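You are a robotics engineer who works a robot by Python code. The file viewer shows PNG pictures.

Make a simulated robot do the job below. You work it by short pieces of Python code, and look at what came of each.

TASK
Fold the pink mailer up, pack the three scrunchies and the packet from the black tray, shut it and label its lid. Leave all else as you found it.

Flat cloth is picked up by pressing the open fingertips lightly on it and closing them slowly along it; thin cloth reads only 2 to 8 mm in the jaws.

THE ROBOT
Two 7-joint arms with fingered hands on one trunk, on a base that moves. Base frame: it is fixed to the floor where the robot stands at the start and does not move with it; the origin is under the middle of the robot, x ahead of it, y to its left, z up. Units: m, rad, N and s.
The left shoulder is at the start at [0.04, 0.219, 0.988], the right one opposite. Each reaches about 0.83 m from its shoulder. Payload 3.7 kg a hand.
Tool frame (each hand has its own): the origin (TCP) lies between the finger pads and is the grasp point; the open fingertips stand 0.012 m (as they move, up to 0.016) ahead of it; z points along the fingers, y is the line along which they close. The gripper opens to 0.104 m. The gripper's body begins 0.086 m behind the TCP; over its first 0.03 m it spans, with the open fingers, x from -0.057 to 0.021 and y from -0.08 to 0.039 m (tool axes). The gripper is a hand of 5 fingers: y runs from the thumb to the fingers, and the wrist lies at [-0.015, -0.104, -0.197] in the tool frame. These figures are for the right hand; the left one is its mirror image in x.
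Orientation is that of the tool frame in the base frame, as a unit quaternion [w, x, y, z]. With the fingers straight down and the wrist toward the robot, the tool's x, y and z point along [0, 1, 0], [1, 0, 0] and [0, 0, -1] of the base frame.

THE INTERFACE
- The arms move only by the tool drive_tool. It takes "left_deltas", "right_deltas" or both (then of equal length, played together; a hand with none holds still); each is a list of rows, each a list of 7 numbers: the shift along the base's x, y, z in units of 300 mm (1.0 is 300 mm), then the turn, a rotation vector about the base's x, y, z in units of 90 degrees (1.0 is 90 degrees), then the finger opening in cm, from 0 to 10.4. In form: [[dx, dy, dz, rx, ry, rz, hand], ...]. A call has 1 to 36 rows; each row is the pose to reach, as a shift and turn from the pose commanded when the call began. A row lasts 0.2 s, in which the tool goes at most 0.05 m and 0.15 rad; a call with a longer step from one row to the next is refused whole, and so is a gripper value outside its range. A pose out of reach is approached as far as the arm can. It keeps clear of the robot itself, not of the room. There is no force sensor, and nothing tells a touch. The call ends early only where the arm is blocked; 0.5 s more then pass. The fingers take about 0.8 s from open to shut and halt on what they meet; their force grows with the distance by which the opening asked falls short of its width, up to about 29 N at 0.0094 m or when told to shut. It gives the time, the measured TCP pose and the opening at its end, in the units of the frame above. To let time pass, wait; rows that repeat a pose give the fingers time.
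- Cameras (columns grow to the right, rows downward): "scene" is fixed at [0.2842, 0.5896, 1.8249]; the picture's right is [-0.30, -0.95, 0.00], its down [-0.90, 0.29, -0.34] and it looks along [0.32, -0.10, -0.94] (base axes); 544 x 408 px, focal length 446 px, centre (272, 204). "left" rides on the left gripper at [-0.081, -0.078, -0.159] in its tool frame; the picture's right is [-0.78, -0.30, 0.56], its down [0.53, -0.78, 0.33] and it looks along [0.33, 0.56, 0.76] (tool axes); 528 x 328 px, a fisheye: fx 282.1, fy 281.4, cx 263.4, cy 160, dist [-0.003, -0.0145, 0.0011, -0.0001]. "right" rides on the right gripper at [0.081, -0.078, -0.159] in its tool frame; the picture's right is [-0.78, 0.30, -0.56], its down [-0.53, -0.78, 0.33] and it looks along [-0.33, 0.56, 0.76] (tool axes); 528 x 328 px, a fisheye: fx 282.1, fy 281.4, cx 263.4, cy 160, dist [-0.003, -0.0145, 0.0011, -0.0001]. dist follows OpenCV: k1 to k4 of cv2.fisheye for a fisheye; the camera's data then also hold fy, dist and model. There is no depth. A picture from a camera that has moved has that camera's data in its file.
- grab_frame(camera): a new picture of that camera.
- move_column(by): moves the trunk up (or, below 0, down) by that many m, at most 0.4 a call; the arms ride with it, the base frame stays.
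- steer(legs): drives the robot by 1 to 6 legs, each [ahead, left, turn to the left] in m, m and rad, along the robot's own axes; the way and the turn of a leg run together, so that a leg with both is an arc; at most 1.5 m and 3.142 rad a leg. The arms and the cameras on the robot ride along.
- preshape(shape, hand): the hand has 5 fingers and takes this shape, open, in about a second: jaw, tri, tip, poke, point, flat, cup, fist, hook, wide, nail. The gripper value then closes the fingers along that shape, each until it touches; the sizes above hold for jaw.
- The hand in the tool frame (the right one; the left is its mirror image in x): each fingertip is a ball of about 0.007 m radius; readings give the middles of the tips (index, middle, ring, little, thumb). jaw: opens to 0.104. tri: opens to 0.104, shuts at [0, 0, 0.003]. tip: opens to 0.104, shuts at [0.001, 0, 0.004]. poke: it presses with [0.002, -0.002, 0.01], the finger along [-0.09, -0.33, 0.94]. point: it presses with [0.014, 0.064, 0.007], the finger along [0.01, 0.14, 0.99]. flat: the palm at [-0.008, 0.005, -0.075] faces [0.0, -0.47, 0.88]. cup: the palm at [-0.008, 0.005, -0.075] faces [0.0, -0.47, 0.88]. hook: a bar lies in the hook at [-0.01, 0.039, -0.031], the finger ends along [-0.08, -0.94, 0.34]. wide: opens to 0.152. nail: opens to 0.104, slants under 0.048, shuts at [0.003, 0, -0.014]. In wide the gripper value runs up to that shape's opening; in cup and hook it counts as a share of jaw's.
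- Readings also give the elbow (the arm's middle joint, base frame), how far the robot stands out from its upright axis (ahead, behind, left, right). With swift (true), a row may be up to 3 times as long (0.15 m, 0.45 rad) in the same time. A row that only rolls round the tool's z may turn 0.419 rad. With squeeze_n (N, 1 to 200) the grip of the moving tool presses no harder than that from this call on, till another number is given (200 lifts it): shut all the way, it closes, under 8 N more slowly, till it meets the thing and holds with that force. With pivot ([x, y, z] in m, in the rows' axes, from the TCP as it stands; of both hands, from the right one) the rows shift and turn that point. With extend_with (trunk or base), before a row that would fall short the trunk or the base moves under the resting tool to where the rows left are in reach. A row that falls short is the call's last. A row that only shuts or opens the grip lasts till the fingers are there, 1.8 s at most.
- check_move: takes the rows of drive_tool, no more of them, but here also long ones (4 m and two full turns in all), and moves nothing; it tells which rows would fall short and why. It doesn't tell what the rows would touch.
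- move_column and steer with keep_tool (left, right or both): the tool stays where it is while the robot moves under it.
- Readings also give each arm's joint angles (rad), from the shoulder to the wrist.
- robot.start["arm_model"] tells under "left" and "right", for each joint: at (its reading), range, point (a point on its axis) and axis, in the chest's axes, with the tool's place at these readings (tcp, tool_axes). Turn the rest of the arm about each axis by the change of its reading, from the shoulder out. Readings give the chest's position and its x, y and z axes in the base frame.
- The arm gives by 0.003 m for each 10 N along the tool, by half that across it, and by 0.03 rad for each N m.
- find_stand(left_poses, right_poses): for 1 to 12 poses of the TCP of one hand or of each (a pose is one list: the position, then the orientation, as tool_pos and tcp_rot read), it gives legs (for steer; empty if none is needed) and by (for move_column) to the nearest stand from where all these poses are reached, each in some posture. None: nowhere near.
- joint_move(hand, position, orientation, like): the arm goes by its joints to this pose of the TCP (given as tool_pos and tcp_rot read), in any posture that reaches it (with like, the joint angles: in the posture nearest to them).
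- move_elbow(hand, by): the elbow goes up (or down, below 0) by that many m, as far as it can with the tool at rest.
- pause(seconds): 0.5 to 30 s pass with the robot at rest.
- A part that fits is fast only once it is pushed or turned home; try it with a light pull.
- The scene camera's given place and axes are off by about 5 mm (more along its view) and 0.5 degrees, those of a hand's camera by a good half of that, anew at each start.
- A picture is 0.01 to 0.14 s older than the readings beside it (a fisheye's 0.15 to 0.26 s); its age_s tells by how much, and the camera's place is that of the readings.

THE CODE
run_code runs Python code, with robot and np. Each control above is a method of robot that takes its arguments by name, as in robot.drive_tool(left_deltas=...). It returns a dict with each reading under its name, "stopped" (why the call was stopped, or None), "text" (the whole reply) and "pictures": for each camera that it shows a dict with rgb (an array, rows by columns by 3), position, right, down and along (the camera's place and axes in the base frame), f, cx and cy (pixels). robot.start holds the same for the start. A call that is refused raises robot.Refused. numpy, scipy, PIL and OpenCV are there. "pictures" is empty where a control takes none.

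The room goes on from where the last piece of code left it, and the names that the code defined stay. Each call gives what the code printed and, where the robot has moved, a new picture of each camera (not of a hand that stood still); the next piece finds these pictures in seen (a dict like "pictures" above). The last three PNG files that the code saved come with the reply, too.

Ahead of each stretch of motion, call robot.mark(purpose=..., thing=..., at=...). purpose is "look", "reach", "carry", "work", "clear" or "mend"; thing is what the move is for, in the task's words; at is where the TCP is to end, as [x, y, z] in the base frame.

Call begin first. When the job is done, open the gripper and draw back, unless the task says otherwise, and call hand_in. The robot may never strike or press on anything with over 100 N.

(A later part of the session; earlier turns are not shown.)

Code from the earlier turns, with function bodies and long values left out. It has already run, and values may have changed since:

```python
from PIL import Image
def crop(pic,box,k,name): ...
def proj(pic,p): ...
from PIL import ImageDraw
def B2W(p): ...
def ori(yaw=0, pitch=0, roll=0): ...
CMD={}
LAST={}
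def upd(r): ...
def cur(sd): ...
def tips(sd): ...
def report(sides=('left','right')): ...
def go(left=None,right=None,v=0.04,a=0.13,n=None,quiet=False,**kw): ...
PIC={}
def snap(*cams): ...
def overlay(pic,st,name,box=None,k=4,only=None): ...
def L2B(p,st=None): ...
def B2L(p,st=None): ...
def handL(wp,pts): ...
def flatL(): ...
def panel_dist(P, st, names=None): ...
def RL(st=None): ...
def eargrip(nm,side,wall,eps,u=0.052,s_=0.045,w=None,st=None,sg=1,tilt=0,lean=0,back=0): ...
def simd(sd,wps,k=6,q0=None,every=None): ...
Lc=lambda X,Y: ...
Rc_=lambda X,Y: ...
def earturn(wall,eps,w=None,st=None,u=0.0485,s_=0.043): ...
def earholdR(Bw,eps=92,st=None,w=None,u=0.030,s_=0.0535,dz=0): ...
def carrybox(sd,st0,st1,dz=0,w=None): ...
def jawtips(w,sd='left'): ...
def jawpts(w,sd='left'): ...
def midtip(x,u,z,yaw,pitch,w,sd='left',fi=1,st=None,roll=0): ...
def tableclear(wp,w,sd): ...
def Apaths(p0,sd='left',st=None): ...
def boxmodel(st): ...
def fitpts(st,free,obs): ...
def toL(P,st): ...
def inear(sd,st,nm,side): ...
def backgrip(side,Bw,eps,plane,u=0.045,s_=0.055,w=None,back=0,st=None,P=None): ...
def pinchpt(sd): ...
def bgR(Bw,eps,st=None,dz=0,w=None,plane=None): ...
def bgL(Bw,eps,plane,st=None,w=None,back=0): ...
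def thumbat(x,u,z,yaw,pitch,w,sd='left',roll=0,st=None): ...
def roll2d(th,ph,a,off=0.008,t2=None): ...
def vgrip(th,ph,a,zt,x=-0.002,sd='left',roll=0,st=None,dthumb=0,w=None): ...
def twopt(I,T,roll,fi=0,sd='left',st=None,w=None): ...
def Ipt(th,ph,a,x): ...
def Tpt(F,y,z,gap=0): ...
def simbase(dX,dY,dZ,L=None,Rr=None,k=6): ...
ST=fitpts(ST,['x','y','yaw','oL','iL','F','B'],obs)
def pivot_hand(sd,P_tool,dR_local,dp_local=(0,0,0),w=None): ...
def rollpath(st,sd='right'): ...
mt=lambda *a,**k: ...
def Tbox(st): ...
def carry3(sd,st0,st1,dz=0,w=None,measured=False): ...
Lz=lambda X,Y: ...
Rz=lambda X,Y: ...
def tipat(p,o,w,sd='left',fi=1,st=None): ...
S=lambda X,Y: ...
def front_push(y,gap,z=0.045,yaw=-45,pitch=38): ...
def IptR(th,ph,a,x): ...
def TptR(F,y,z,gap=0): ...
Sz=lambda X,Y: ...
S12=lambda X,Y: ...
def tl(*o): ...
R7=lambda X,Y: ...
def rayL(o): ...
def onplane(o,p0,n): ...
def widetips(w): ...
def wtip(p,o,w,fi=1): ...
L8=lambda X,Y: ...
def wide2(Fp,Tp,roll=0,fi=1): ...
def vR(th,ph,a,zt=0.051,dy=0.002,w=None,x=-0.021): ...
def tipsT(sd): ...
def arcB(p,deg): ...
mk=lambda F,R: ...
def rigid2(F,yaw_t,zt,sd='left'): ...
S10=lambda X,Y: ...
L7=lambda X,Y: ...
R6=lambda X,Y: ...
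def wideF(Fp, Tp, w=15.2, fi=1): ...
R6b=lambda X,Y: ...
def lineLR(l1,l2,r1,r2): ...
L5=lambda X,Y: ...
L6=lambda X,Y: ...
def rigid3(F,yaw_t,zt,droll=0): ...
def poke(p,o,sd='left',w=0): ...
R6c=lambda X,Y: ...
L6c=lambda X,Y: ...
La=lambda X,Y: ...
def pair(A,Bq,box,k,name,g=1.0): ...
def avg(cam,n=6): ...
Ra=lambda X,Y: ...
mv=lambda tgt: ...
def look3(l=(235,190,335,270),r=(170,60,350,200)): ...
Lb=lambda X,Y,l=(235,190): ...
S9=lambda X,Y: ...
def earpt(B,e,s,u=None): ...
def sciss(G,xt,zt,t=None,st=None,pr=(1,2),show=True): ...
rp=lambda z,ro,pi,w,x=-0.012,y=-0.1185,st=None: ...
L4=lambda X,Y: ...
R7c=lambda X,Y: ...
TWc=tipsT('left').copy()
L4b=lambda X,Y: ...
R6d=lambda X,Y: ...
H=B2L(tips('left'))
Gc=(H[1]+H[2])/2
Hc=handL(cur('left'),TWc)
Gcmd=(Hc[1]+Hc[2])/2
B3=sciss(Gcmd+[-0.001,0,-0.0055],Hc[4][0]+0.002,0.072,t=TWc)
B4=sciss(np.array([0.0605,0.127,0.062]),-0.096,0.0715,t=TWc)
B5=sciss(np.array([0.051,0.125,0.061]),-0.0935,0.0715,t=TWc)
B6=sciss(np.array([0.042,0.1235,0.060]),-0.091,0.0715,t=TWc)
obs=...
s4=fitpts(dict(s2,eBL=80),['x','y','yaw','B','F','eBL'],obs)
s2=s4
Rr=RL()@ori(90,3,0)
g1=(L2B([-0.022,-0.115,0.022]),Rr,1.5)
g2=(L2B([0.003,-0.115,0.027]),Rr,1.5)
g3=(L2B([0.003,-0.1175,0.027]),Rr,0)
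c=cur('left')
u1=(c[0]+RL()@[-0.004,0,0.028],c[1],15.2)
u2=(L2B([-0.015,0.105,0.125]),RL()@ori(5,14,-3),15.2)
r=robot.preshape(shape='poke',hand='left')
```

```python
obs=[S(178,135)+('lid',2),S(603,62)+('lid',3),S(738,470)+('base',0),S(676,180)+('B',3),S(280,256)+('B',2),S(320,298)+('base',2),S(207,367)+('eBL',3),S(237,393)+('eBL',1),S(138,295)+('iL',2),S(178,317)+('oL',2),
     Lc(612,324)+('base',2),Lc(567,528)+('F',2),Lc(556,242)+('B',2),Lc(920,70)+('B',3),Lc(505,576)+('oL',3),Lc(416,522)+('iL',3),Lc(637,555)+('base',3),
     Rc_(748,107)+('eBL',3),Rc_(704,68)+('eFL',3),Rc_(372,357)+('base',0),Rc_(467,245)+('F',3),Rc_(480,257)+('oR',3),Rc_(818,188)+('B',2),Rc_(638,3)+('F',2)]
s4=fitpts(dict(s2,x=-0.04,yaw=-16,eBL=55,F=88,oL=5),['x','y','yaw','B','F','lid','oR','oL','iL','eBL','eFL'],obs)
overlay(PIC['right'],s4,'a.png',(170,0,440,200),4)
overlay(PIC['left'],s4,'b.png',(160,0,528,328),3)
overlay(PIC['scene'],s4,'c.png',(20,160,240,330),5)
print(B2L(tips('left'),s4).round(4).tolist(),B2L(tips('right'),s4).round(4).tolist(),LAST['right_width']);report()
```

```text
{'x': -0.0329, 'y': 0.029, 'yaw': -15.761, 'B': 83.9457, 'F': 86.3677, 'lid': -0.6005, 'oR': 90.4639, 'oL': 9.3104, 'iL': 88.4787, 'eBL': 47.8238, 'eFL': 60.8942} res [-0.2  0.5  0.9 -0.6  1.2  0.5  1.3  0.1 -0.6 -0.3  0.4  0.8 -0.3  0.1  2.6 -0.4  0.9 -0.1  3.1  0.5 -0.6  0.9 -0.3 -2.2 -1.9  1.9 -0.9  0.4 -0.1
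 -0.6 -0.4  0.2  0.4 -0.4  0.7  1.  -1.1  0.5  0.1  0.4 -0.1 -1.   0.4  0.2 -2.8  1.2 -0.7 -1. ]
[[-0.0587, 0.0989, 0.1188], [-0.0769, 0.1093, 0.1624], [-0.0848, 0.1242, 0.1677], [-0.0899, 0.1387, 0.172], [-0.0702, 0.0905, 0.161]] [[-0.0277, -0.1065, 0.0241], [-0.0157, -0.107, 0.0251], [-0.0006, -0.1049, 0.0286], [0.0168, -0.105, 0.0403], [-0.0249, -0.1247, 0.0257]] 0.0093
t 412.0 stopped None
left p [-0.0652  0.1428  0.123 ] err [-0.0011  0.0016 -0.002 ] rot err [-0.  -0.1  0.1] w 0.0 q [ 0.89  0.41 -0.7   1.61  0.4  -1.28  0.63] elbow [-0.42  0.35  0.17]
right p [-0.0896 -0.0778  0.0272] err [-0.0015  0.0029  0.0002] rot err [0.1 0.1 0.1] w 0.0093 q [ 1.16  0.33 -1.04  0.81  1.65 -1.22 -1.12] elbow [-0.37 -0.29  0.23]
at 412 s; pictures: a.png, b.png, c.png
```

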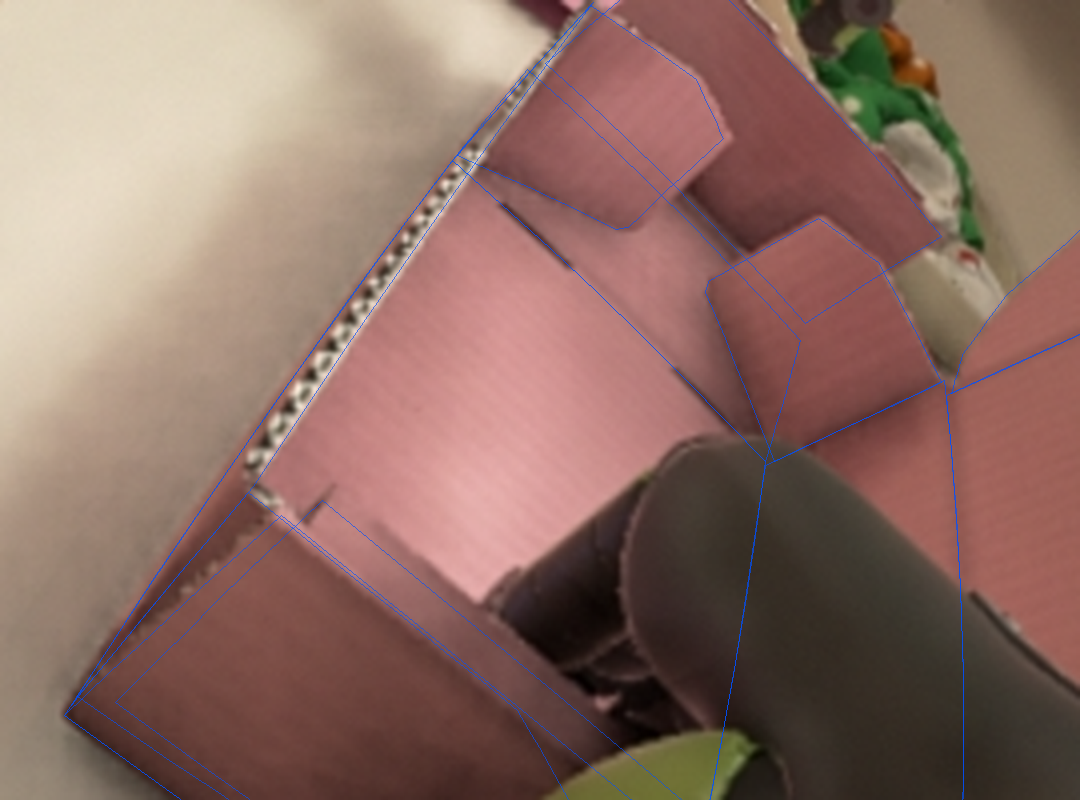

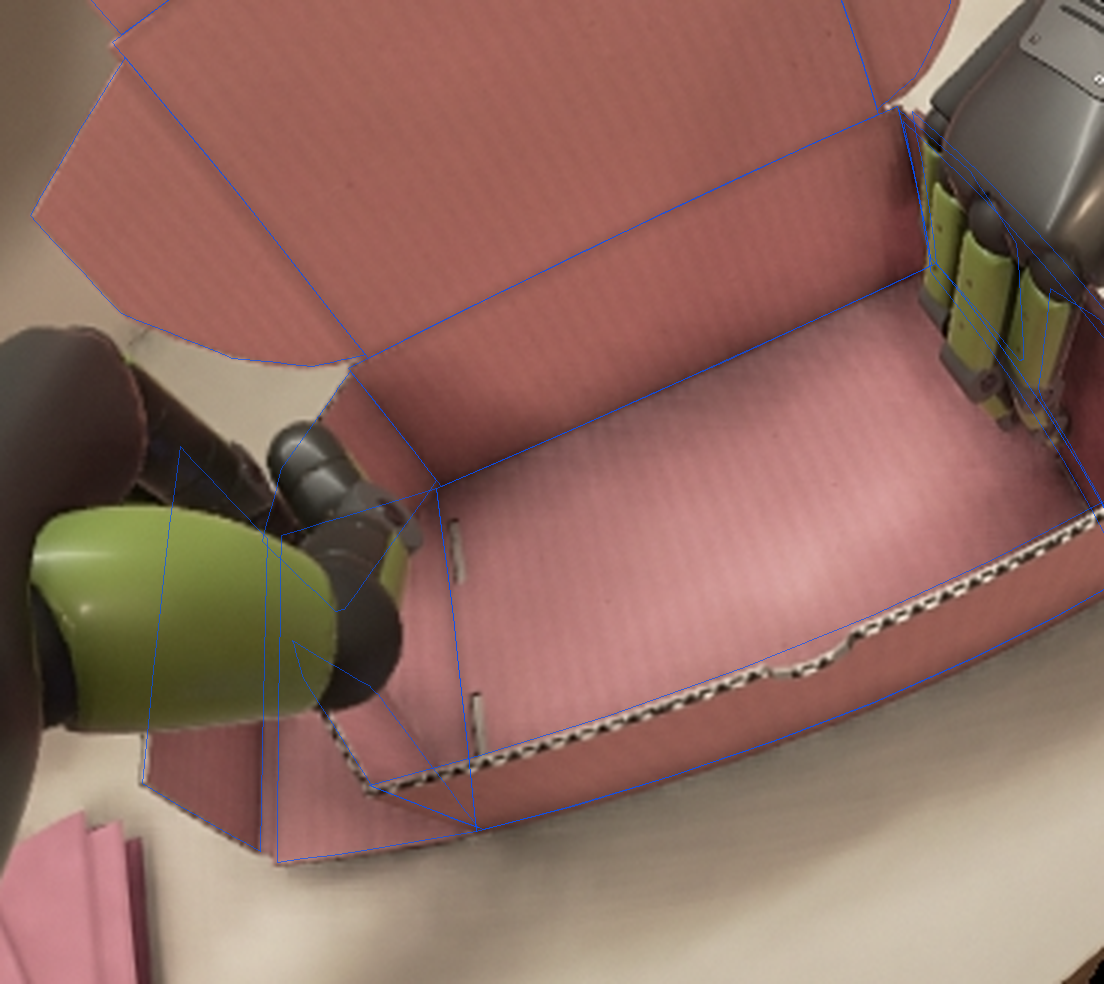

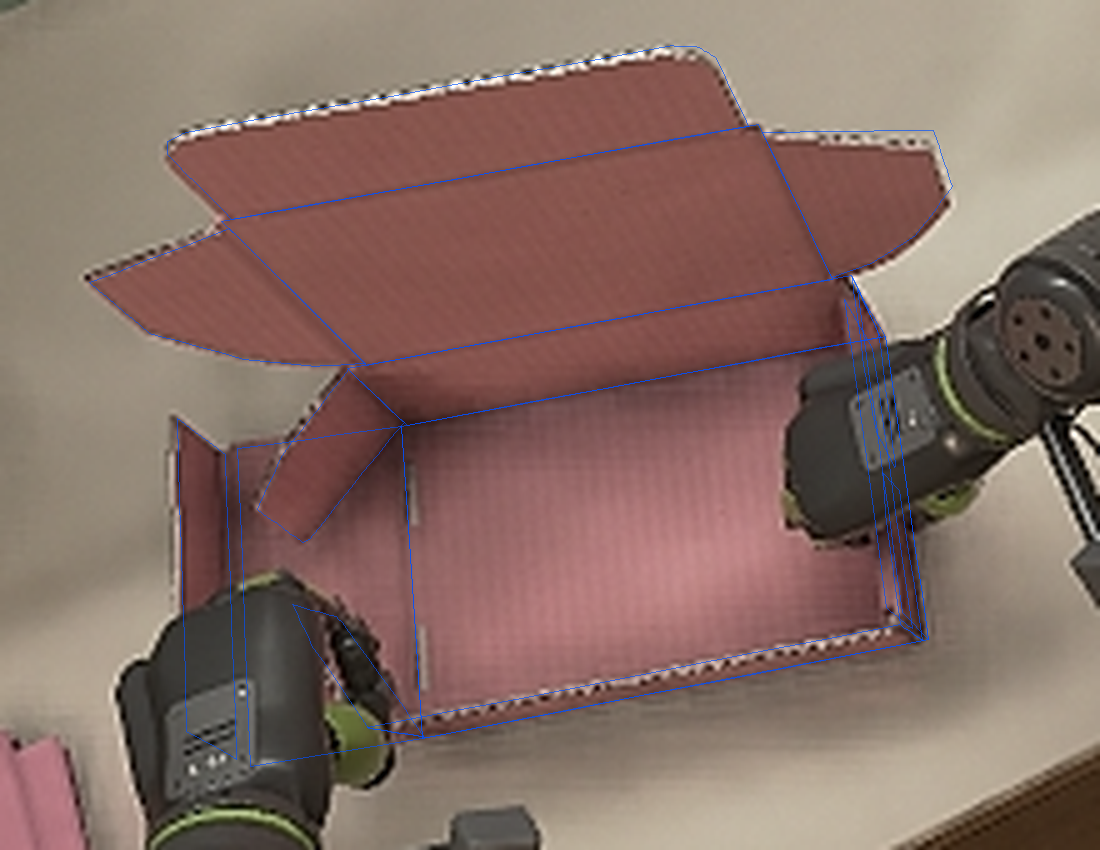

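```python
ST.update({k:s4[k] for k in ('x','y','yaw','B','F','eBL','eFL','oL','iL','lid')});s2=s4
PK=np.array([-0.0025,0.0005,0.004])
E0=earpt(84,48,0.041);print(E0)
o=(2,24,0)
Wp=[poke(E0+[-0.035,-0.012,0.035],o),poke(E0+[0,0,0.012],o)]
simd('left',Wp)
r=go(left=Wp,v=[0.035,0.02])
print(B2L(tips('left')).round(4).tolist(),LAST['left_fingertips'])
snap('scene','left','right')
crop(PIC['left'],(0,0,528,328),2,'b.png');crop(PIC['right'],(290,0,470,130),6,'c.png');crop(PIC['scene'],(20,170,320,388),4,'a.png')
```

```text
[0.0536 0.1444 0.0772]
left [0.02  0.154 0.116] [ 0.96  0.37 -0.72  1.25  0.49 -0.84  0.36] e 0.0 elb [-0.4   0.34  0.18] wr [-0.15  0.21  0.25]
left [0.056 0.156 0.093] [ 1.03  0.29 -0.74  0.97  0.56 -0.68  0.24] e 0.0 elb [-0.39  0.31  0.2 ] wr [-0.11  0.21  0.23]
>> left joints allow a turn about the tool's z of: [0.698, -1.396]
t 413.8 stopped None
left p [0.0544 0.1599 0.0905] err [-0.0021  0.0035 -0.0021] rot err [ 0.1 -0.   0.2] w 0.0 q [ 1.02  0.29 -0.73  0.99  0.54 -0.7   0.25] elbow [-0.39  0.31  0.2 ]
[[0.0506, 0.1478, 0.0883], [0.0247, 0.158, 0.1314], [0.0197, 0.1737, 0.1383], [0.0133, 0.1858, 0.1446], [0.0292, 0.1428, 0.1264]] [[-0.002, 0.001, 0.0029], [0.0093, -0.0047, -0.0468], [0.0252, -0.0059, -0.0549], [0.0375, -0.0088, -0.0631], [-0.0061, -0.0032, -0.0407]]
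at 414 s; pictures: scene, left, b.png, c.png, a.png
```

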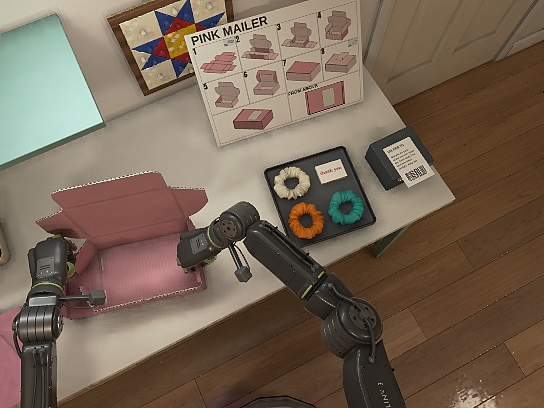

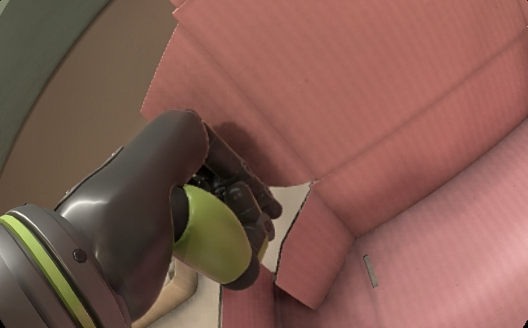

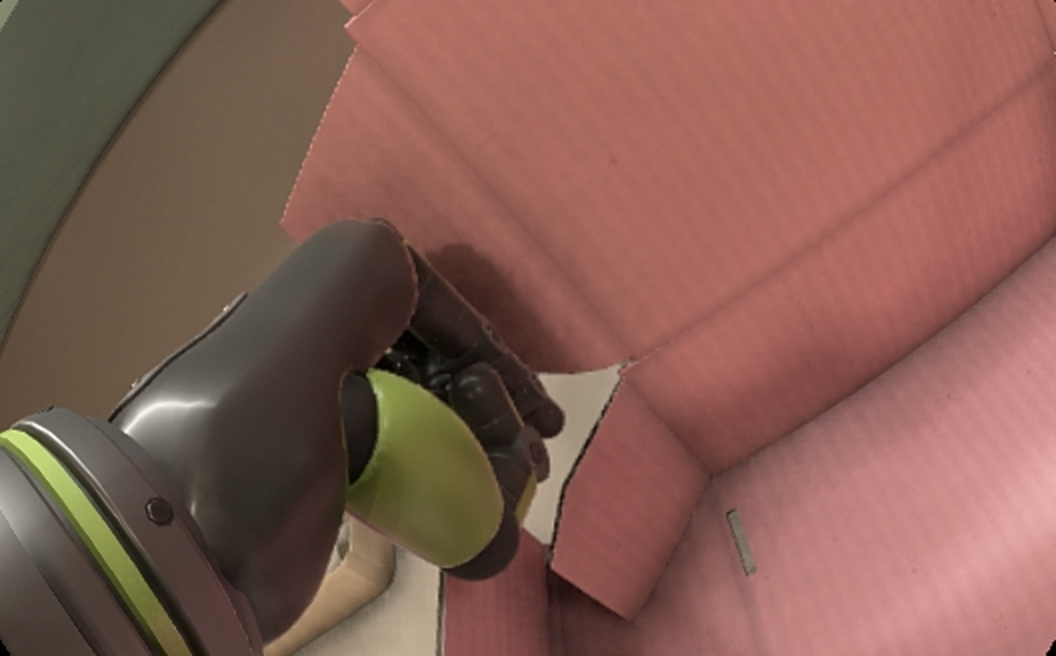

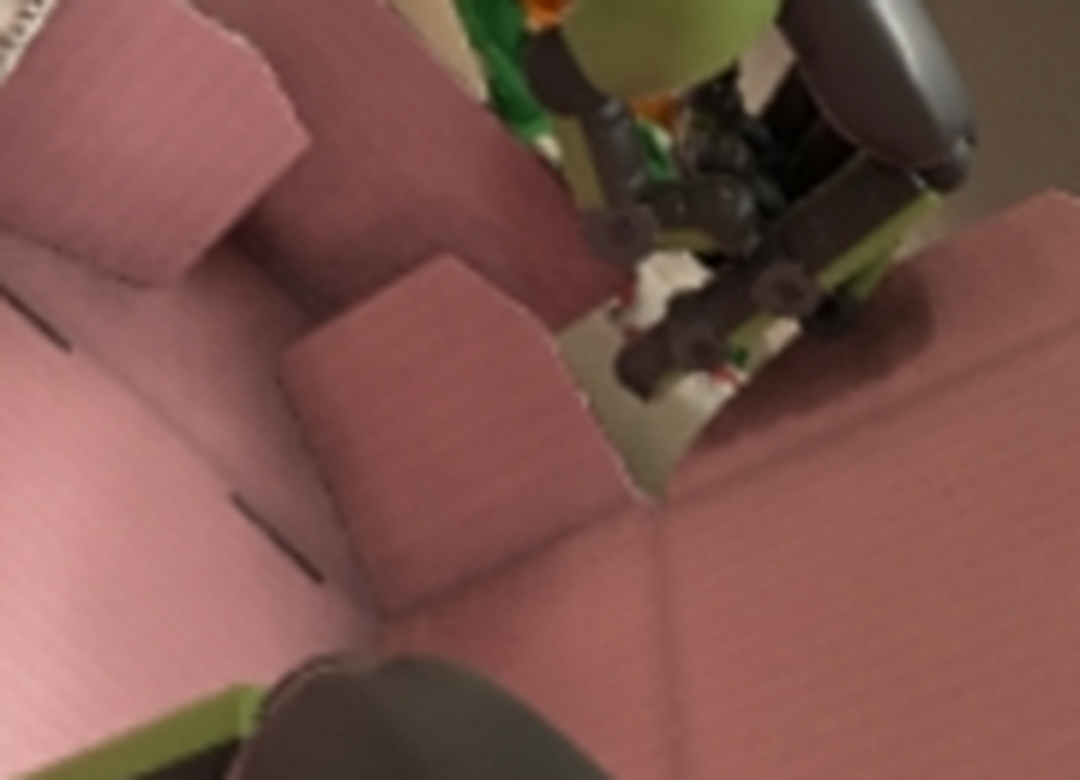

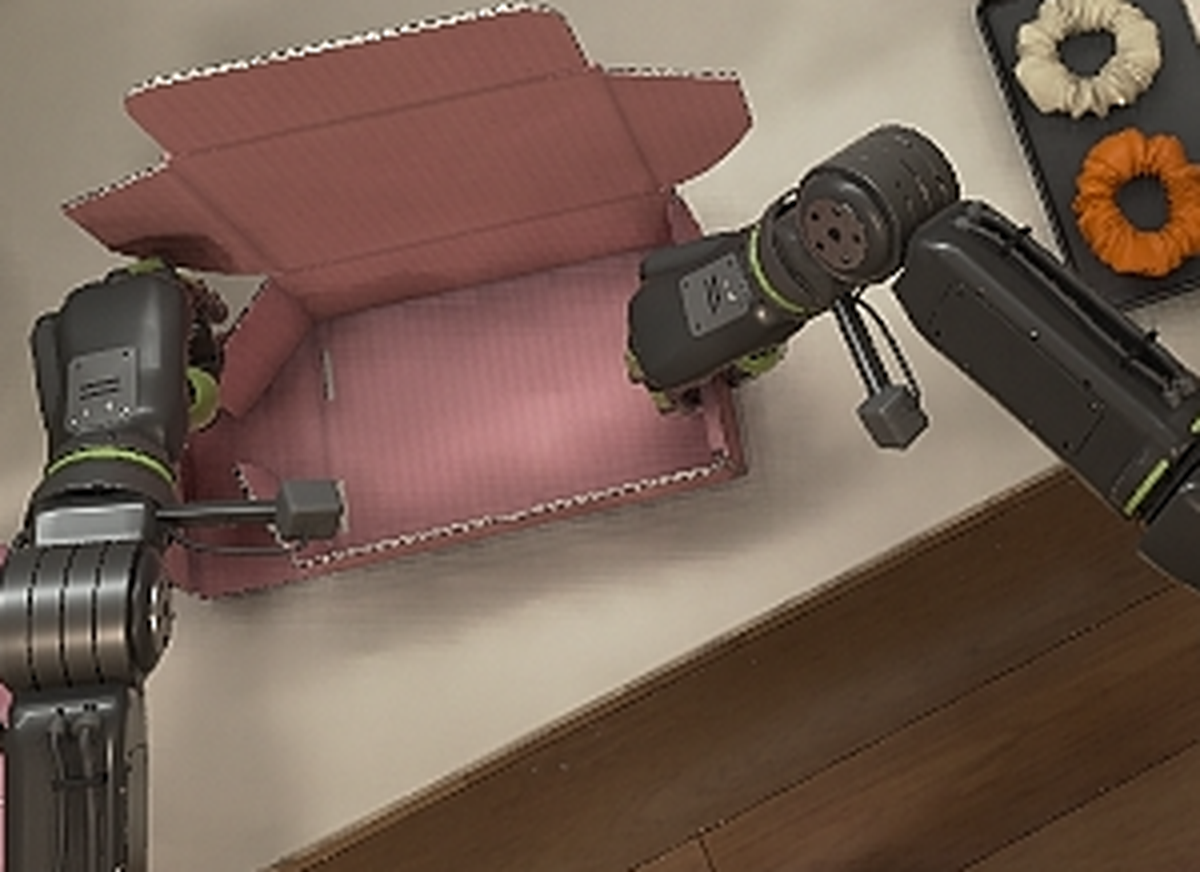

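```python
R6e=lambda X,Y:(PIC['right'],290+X/6-0.5,Y/6-0.5)
obs=[S(170,157)+('lid',2),S(594,68)+('lid',3),S(747,472)+('base',0),S(672,188)+('B',3),S(272,277)+('B',2),S(316,320)+('base',2),S(297,565)+('F',2),S(722,461)+('F',3),S(205,598)+('oL',3),S(236,467)+('eFL',3),
     Lc(710,474)+('base',2),Lc(626,365)+('B',2),Lc(566,490)+('eBL',4),Lc(551,567)+('eBL',3),Lc(630,619)+('eBL',1),Lc(347,25)+('lid',2),
     R6e(448,252)+('eBL',3),R6e(530,312)+('eBL',4),R6e(650,503)+('B',2),R6e(385,622)+('base',2),R6e(310,138)+('eFL',3),R6e(632,290)+('iL',2)]
s4=fitpts(dict(s2),['x','y','yaw','B','F','lid','oL','iL','eBL','eFL'],obs)
ST.update({k:s4[k] for k in ('x','y','yaw','B','F','eBL','eFL','oL','iL','lid')});s2=s4
overlay(PIC['left'],s4,'a.png',(220,140,400,328),5)
im=Image.open('a.png');d=ImageDraw.Draw(im)
u,v=proj(PIC['left'],B2W(tips('left')[0]));d.ellipse([(u+.5-220)*5-4,(v+.5-140)*5-4,(u+.5-220)*5+4,(v+.5-140)*5+4],outline=(255,255,0));im.save('a.png')
crop(PIC['right'],(170,60,350,200),6,'b.png')
print(B2L(tips('left'))[0].round(4),earpt(ST['B'],ST['eBL'],0.04),B2L(tips('right')).round(4).tolist(),LAST['right_width'])
```

```text
{'x': -0.0421, 'y': 0.0316, 'yaw': -13.0944, 'B': 85.1686, 'F': 87.3154, 'lid': -3.384, 'oL': 5.9172, 'iL': 87.576, 'eBL': 49.8793, 'eFL': 58.2856} res [-0.2  1.1  0.9 -0.6  0.7  1.4  0.9  0.7  0.2  1.7  0.4  1.5  1.4  0.3  1.3  0.6  1.4  1.9 -0.7  2.1 -2.4  2.8 -3.7  4.2 -0.9 -0.1  0.   1.1  2.7
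 -2.1  0.4 -0.4  0.7  2.4  2.8  3.   1.2  0.4  1.3  2.8  0.2  1.9  0.4 -0.1]
[0.067  0.1448 0.0883] [0.052  0.1428 0.0768] [[-0.0322, -0.1081, 0.0253], [-0.0098, -0.1074, 0.0261], [0.0074, -0.1076, 0.0286], [0.0233, -0.1079, 0.0403], [-0.0216, -0.1264, 0.0254]] 0.0083
at 414 s; pictures: a.png, b.png
```

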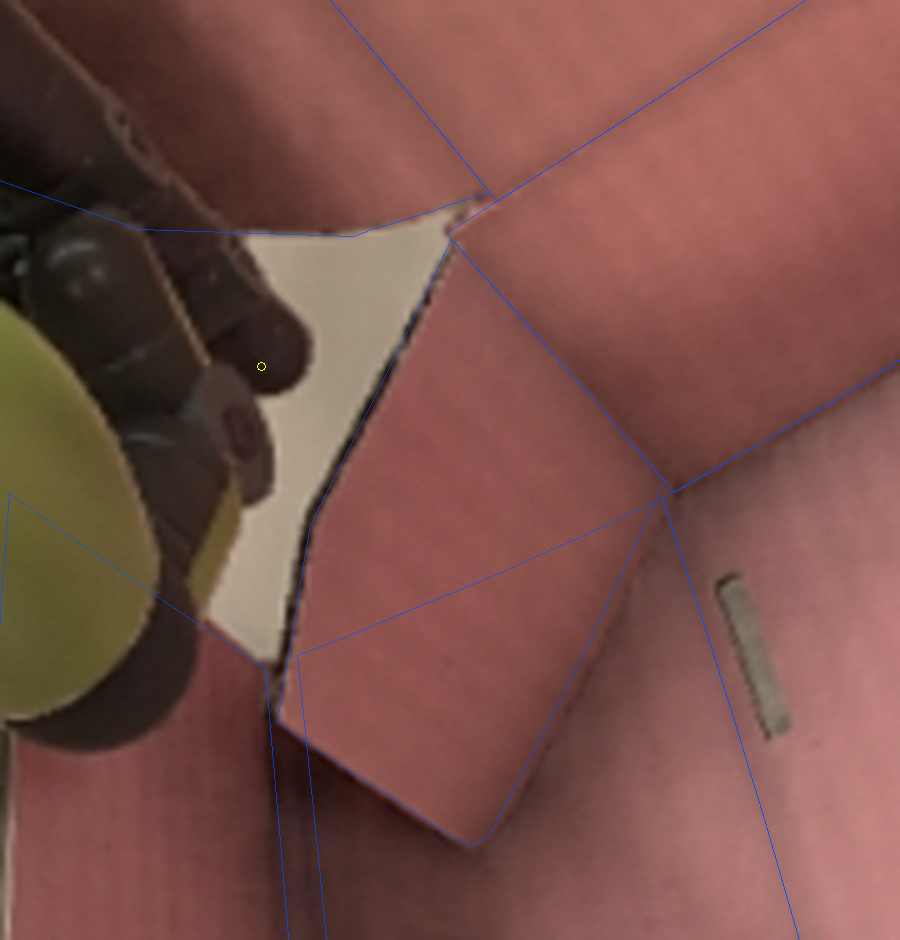

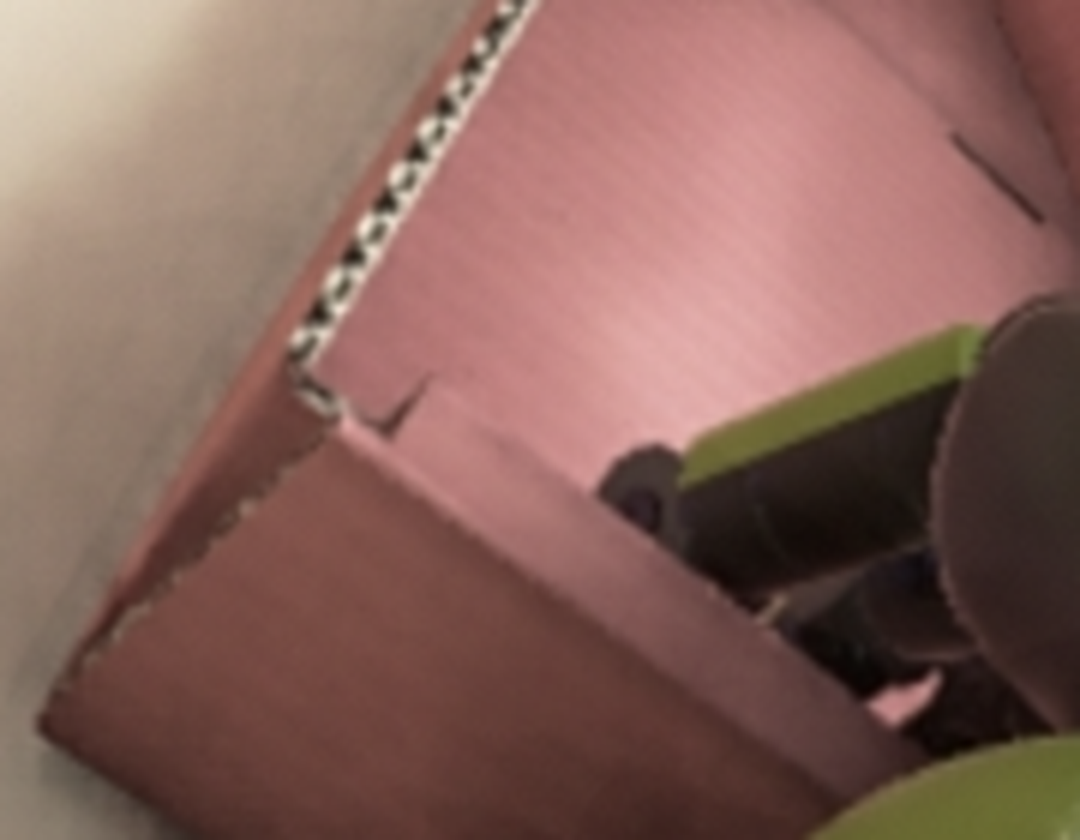

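```python
def tipmove(sd,tgts,fi=0,w=None):
    c=cur(sd);t0=B2L(tips(sd))[fi]
    return [(c[0]+RL()@(np.array(t)-t0),c[1],c[2] if w is None else w) for t in tgts]
E=earpt(ST['B'],ST['eBL'],0.04)
r=go(left=tipmove('left',[E+[-0.001,-0.001,0.0105]]),n=[2],quiet=True)
t=B2L(tips('left'))[0];print(t.round(4),E.round(4))
nrm=np.array([np.cos(np.radians(ST['eBL'])),np.sin(np.radians(ST['eBL'])),0]);off=(t-E)@nrm;print('off the edge by',off)
tg=t-nrm*off;tg[2]=E[2]+0.004
robot.mark(purpose='work',thing='back wall of the pink mailer: stand it upright by its ear',at=list(map(float,B2W(L2B(tg)))))
r=go(left=tipmove('left',[tg]),n=[2])
t=B2L(tips('left'))[0];print(t.round(4),(t-E)@nrm)
snap('scene','left','right')
crop(PIC['left'],(220,140,400,328),5,'a.png');crop(PIC['right'],(290,0,470,130),6,'c.png')
```

```text
>> left joints allow a turn about the tool's z of: [0.873, -1.571]
[0.0535 0.1405 0.0887] [0.052  0.1428 0.0768]
off the edge by -0.000755829900919258
>> left joints allow a turn about the tool's z of: [0.873, -1.571]
t 416.3 stopped None
left p [0.039  0.1591 0.0837] err [-0.0017  0.0016 -0.0001] rot err [ 0.  -0.1  0.1] w 0.0 q [ 0.96  0.32 -0.72  1.09  0.49 -0.72  0.29] elbow [-0.4   0.32  0.18]
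[0.0522 0.1406 0.0815] -0.0015133903680161229
at 416 s; pictures: scene, left, a.png, c.png
```

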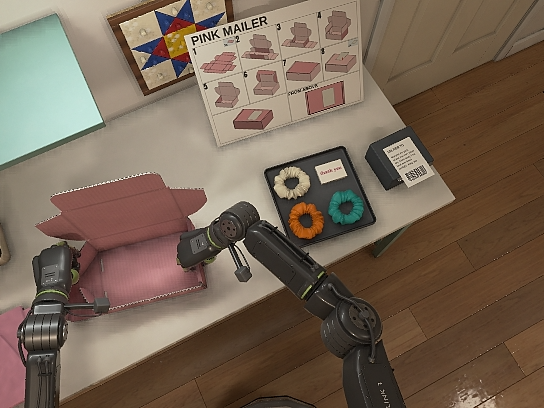

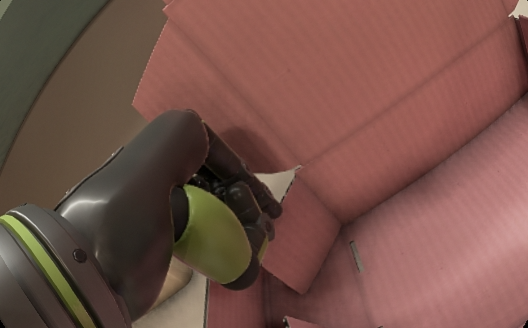

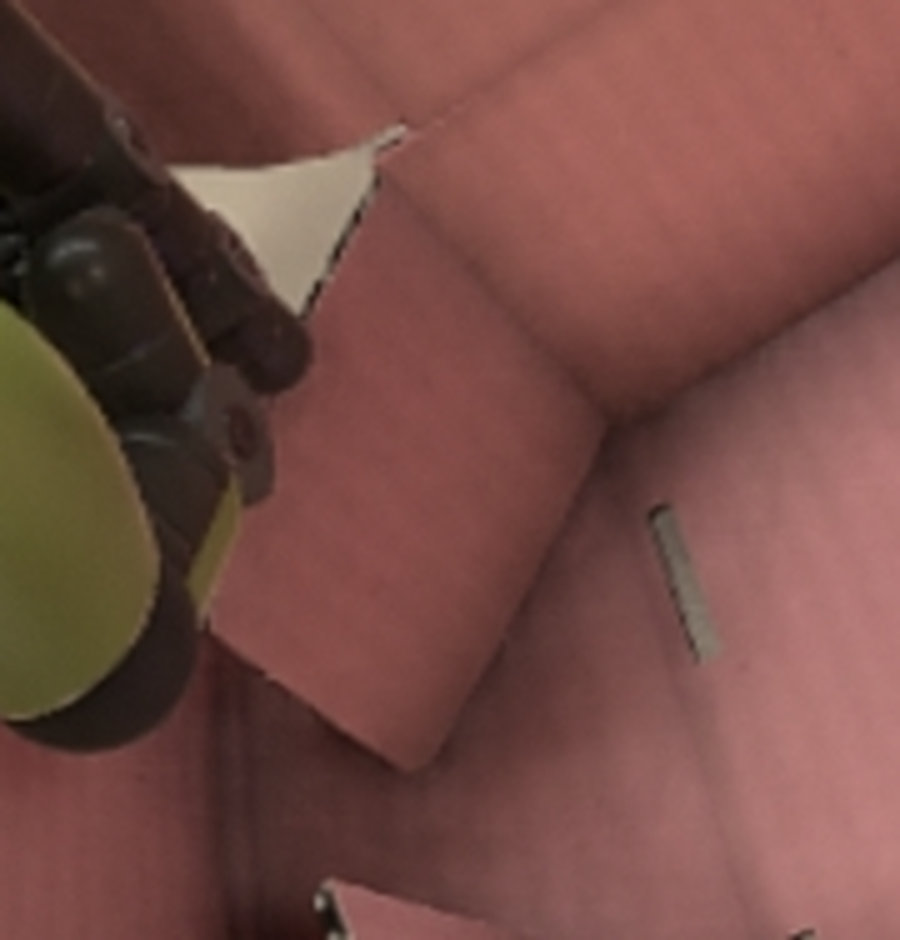

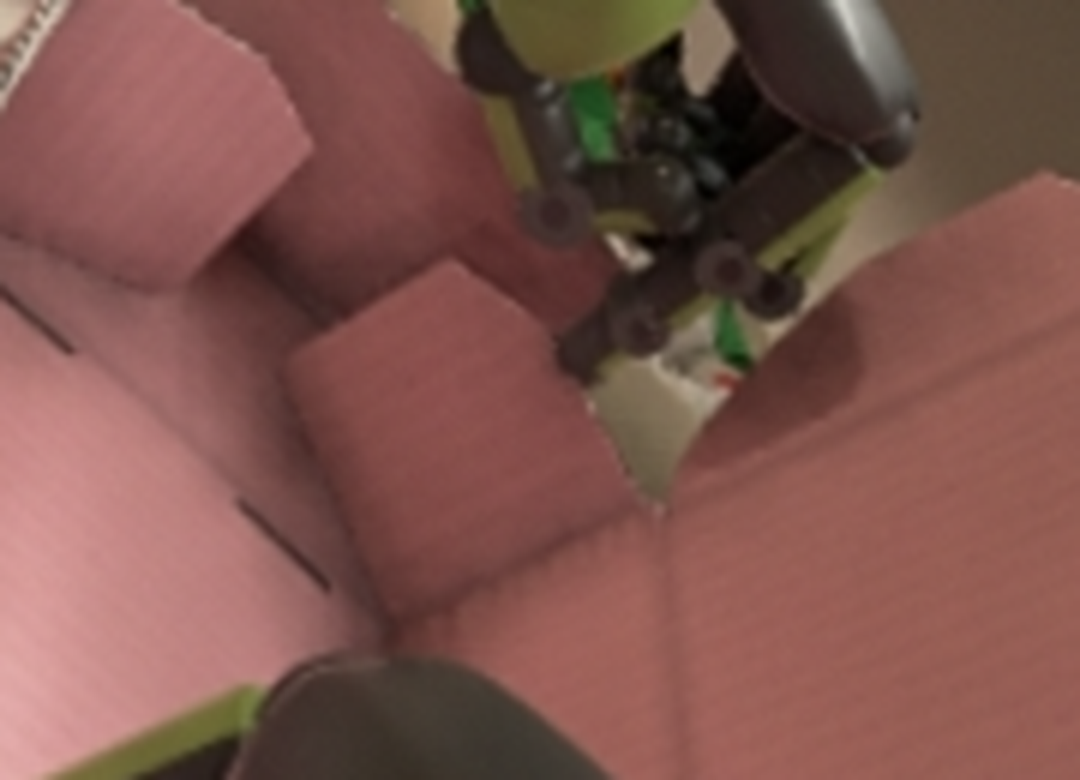

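```python
t=B2L(tips('left'))[0];B0=84.5;e0=ST['eBL']
base=t+nrm*0.003
arc=lambda B,e,dz:base+earpt(B,e,0.04)-earpt(B0,e0,0.04)+[0,0,dz]
T_=[t+nrm*0.0015+[0,0,0.003],base+[0,0,0.002],base+[0,0,-0.002],arc(85.5,62,-0.003),arc(88,72,-0.004),arc(91.5,76,-0.0045)]
print(np.round(T_,4))
r=go(left=tipmove('left',T_),n=[1,1,2,2,2,3])
t=B2L(tips('left'))[0];print(t.round(4),LAST['left_fingertips'][0])
snap('scene','left','right')
crop(PIC['scene'],(20,170,320,388),4,'a.png');crop(PIC['left'],(0,0,528,328),2,'b.png');crop(PIC['right'],(0,0,528,328),2,'c.png')
```

```text
[[0.0532 0.1417 0.0845]
 [0.0542 0.1429 0.0835]
 [0.0542 0.1429 0.0795]
 [0.0482 0.1359 0.0784]
 [0.0423 0.1295 0.0761]
 [0.0372 0.1268 0.0733]]
>> left joints allow a turn about the tool's z of: [1.047, -1.571]
t 419.0 stopped None
left p [0.0233 0.1462 0.082 ] err [ 0.0003 -0.0012  0.0064] rot err [-0.1 -0.6  0.2] w 0.0 q [ 0.92  0.34 -0.74  1.19  0.43 -0.75  0.38] elbow [-0.41  0.33  0.17]
[0.0415 0.1243 0.0789] [-0.0022, 0.0021, 0.0044]
at 419 s; pictures: scene, left, a.png, b.png, c.png
```

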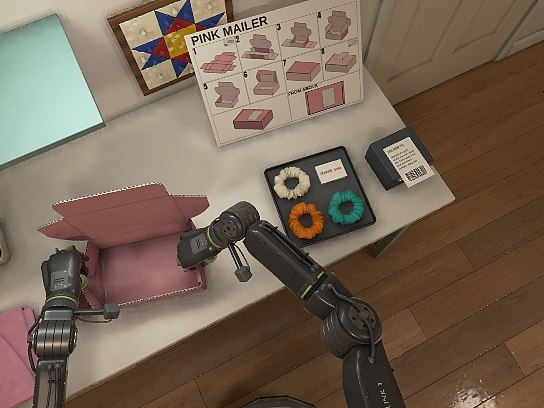

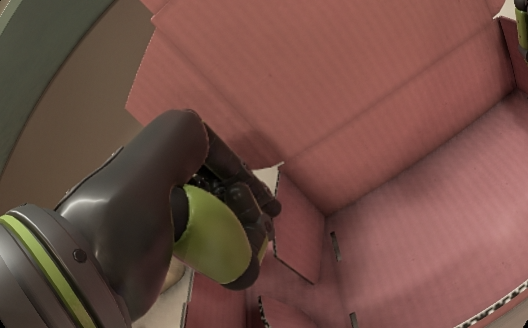

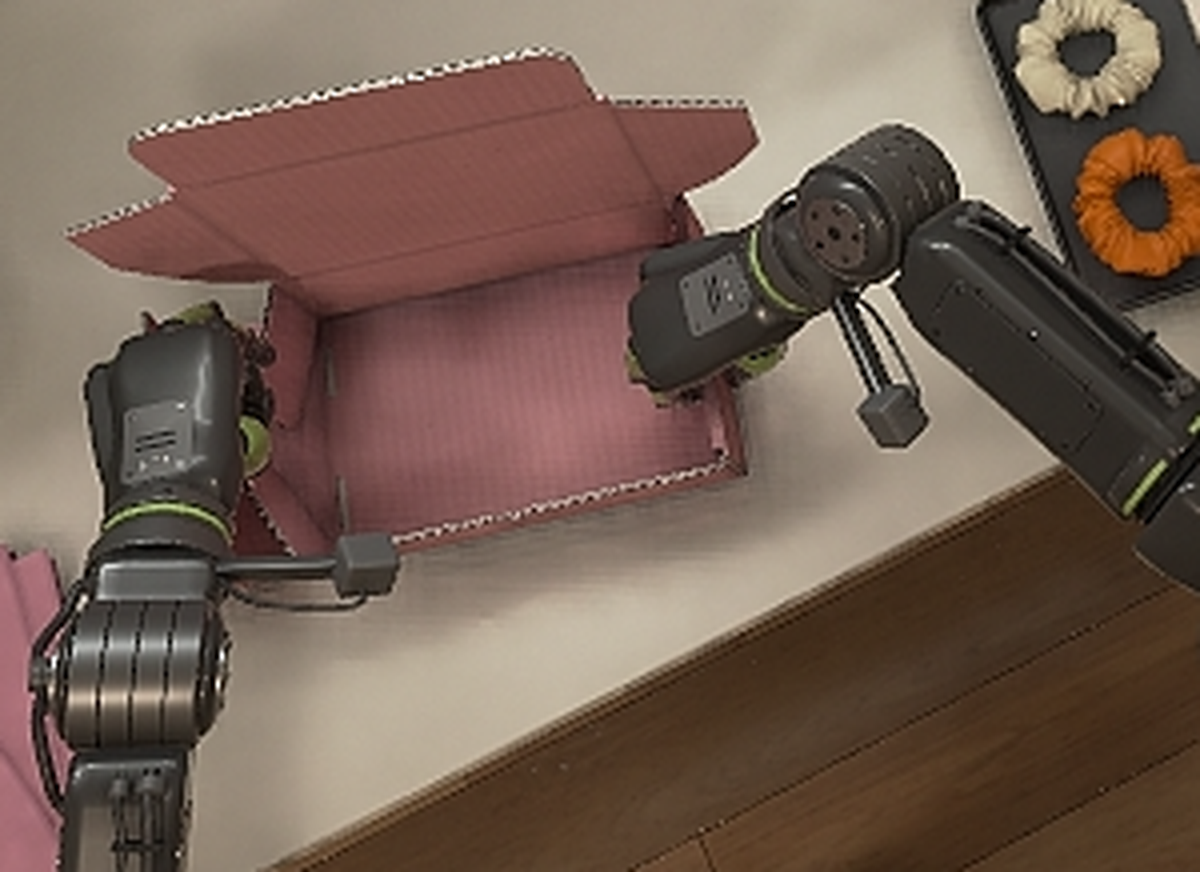

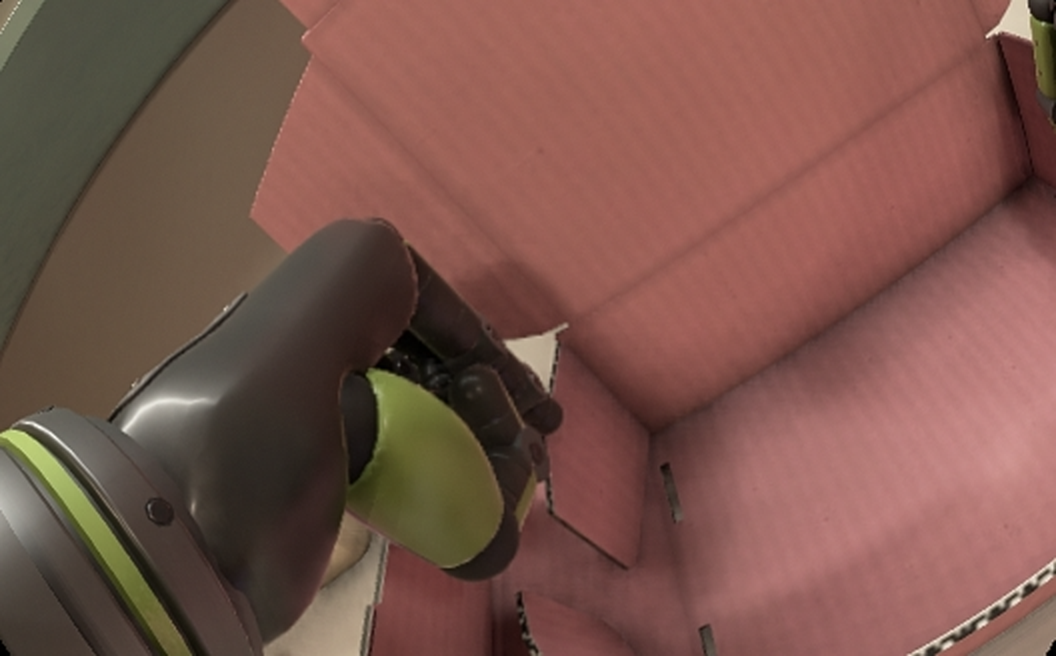

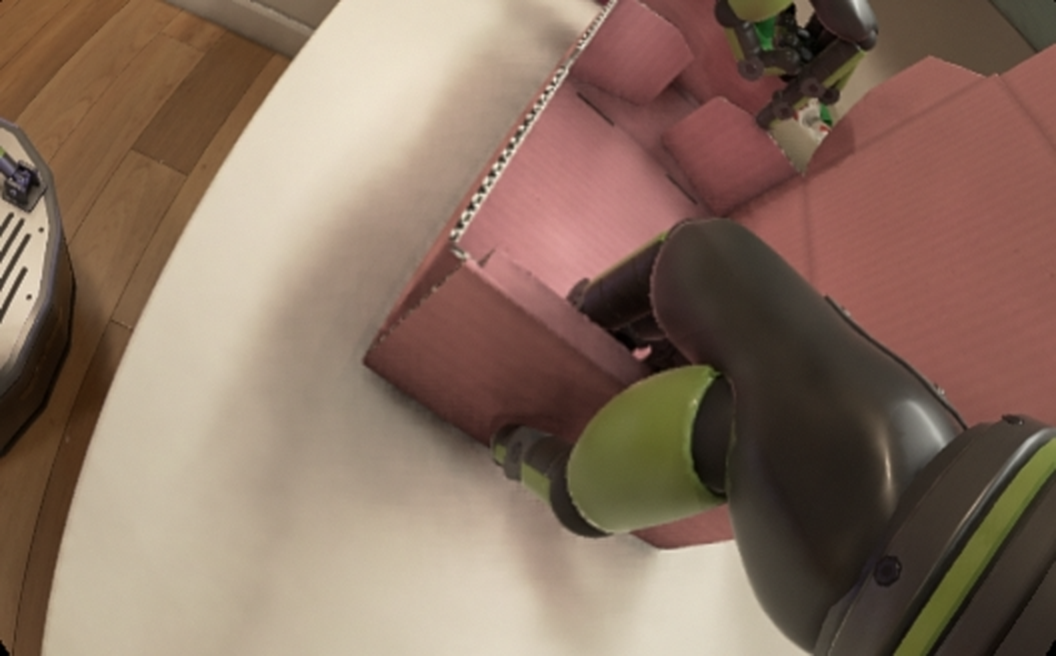

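```python
obs=[S(173,190)+('lid',2),S(603,98)+('lid',3),S(747,472)+('base',0),S(678,197)+('B',3),S(272,285)+('B',2),S(320,318)+('base',2),S(722,461)+('F',3),
     Lc(652,434)+('base',2),Lc(561,331)+('B',2),Lc(551,513)+('eBL',3),Lc(630,568)+('eBL',1),Lc(305,38)+('lid',2),Lc(997,36)+('B',3),Lc(1032,176)+('base',1),Lc(519,593)+('eFL',3),
     Rc_(722,96)+('eBL',3),Rc_(802,173)+('B',2),Rc_(724,216)+('base',2),Rc_(363,360)+('base',0),Rc_(453,243)+('F',3),Rc_(466,259)+('oR',3),Rc_(693,57)+('eFL',3)]
s4=fitpts(dict(s2,B=89,eBL=75),['x','y','yaw','B','F','lid','oR','eBL','eFL'],obs)
ST.update({k:s4[k] for k in ('x','y','yaw','B','F','eBL','eFL','lid')});s2=s4
print(B2L(tips('left'))[0].round(4),earpt(ST['B'],ST['eBL'],0.04),B2L(tips('right')).round(4).tolist(),LAST['right_width'])
```

```text
{'x': -0.0404, 'y': 0.0305, 'yaw': -13.9705, 'B': 87.4057, 'F': 86.1683, 'lid': 0.104, 'oR': 90.0829, 'eBL': 74.2009, 'eFL': 62.4415} res [ 0.2 -1.   0.9 -0.8  0.4  1.4  0.4 -0.6  0.9 -0.9 -0.   0.3  1.1  1.3 -2.9  1.6 -2.9  1.6 -1.2 -0.4  0.5 -1.6 -2.9 -3.  -0.1 -2.   2.6 -3.  -1.
 -0.6 -3.3  0.2 -1.5  0.2 -5.4  2.  -0.1 -0.6 -0.2  0.2  0.5  0.3 -1.5  1.3]
[0.0376 0.1255 0.0789] [0.0412 0.1279 0.0761] [[-0.0269, -0.1088, 0.0261], [-0.0109, -0.1075, 0.0265], [0.0059, -0.1084, 0.0284], [0.0218, -0.1073, 0.0407], [-0.0204, -0.1265, 0.0271]] 0.0086
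at 419 s; pictures: none, as the robot has not moved
```

```python
c=cur('left');cr=cur('right')
r=go(left=[(c[0]+RL()@[-0.002,0,0.0],c[1],0)],right=[cr],n=[3],squeeze_n=13,quiet=True)
print(B2L(tips('left'))[0].round(4));report(('left',))
r=go(right=[cr],n=[2],squeeze_n=29)
snap('scene','left','right')
crop(PIC['scene'],(20,170,320,388),4,'a.png');crop(PIC['left'],(0,0,528,328),2,'b.png');crop(PIC['right'],(0,0,528,328),2,'c.png')
```

```text
>> left joints allow a turn about the tool's z of: [1.047, -1.745]
>> right joints allow a turn about the tool's z of: [2.967, -0.175]
[0.0302 0.1248 0.0791]
t 420.2 stopped None
left p [0.0199 0.1466 0.0821] err [-0.0012 -0.0013  0.0065] rot err [-0.1 -0.6  0.1] w 0.0 q [ 0.92  0.34 -0.74  1.2   0.43 -0.76  0.38] elbow [-0.41  0.33  0.17]
>> right joints allow a turn about the tool's z of: [2.967, -0.175]
t 421.2 stopped None
right p [-0.0886 -0.0798  0.0285] err [-0.0004  0.0009  0.0015] rot err [ 0.   0.2 -0. ] w 0.0066 q [ 1.17  0.33 -1.04  0.81  1.65 -1.22 -1.12] elbow [-0.38 -0.28  0.23]
at 421 s; pictures: scene, a.png, b.png, c.png
```

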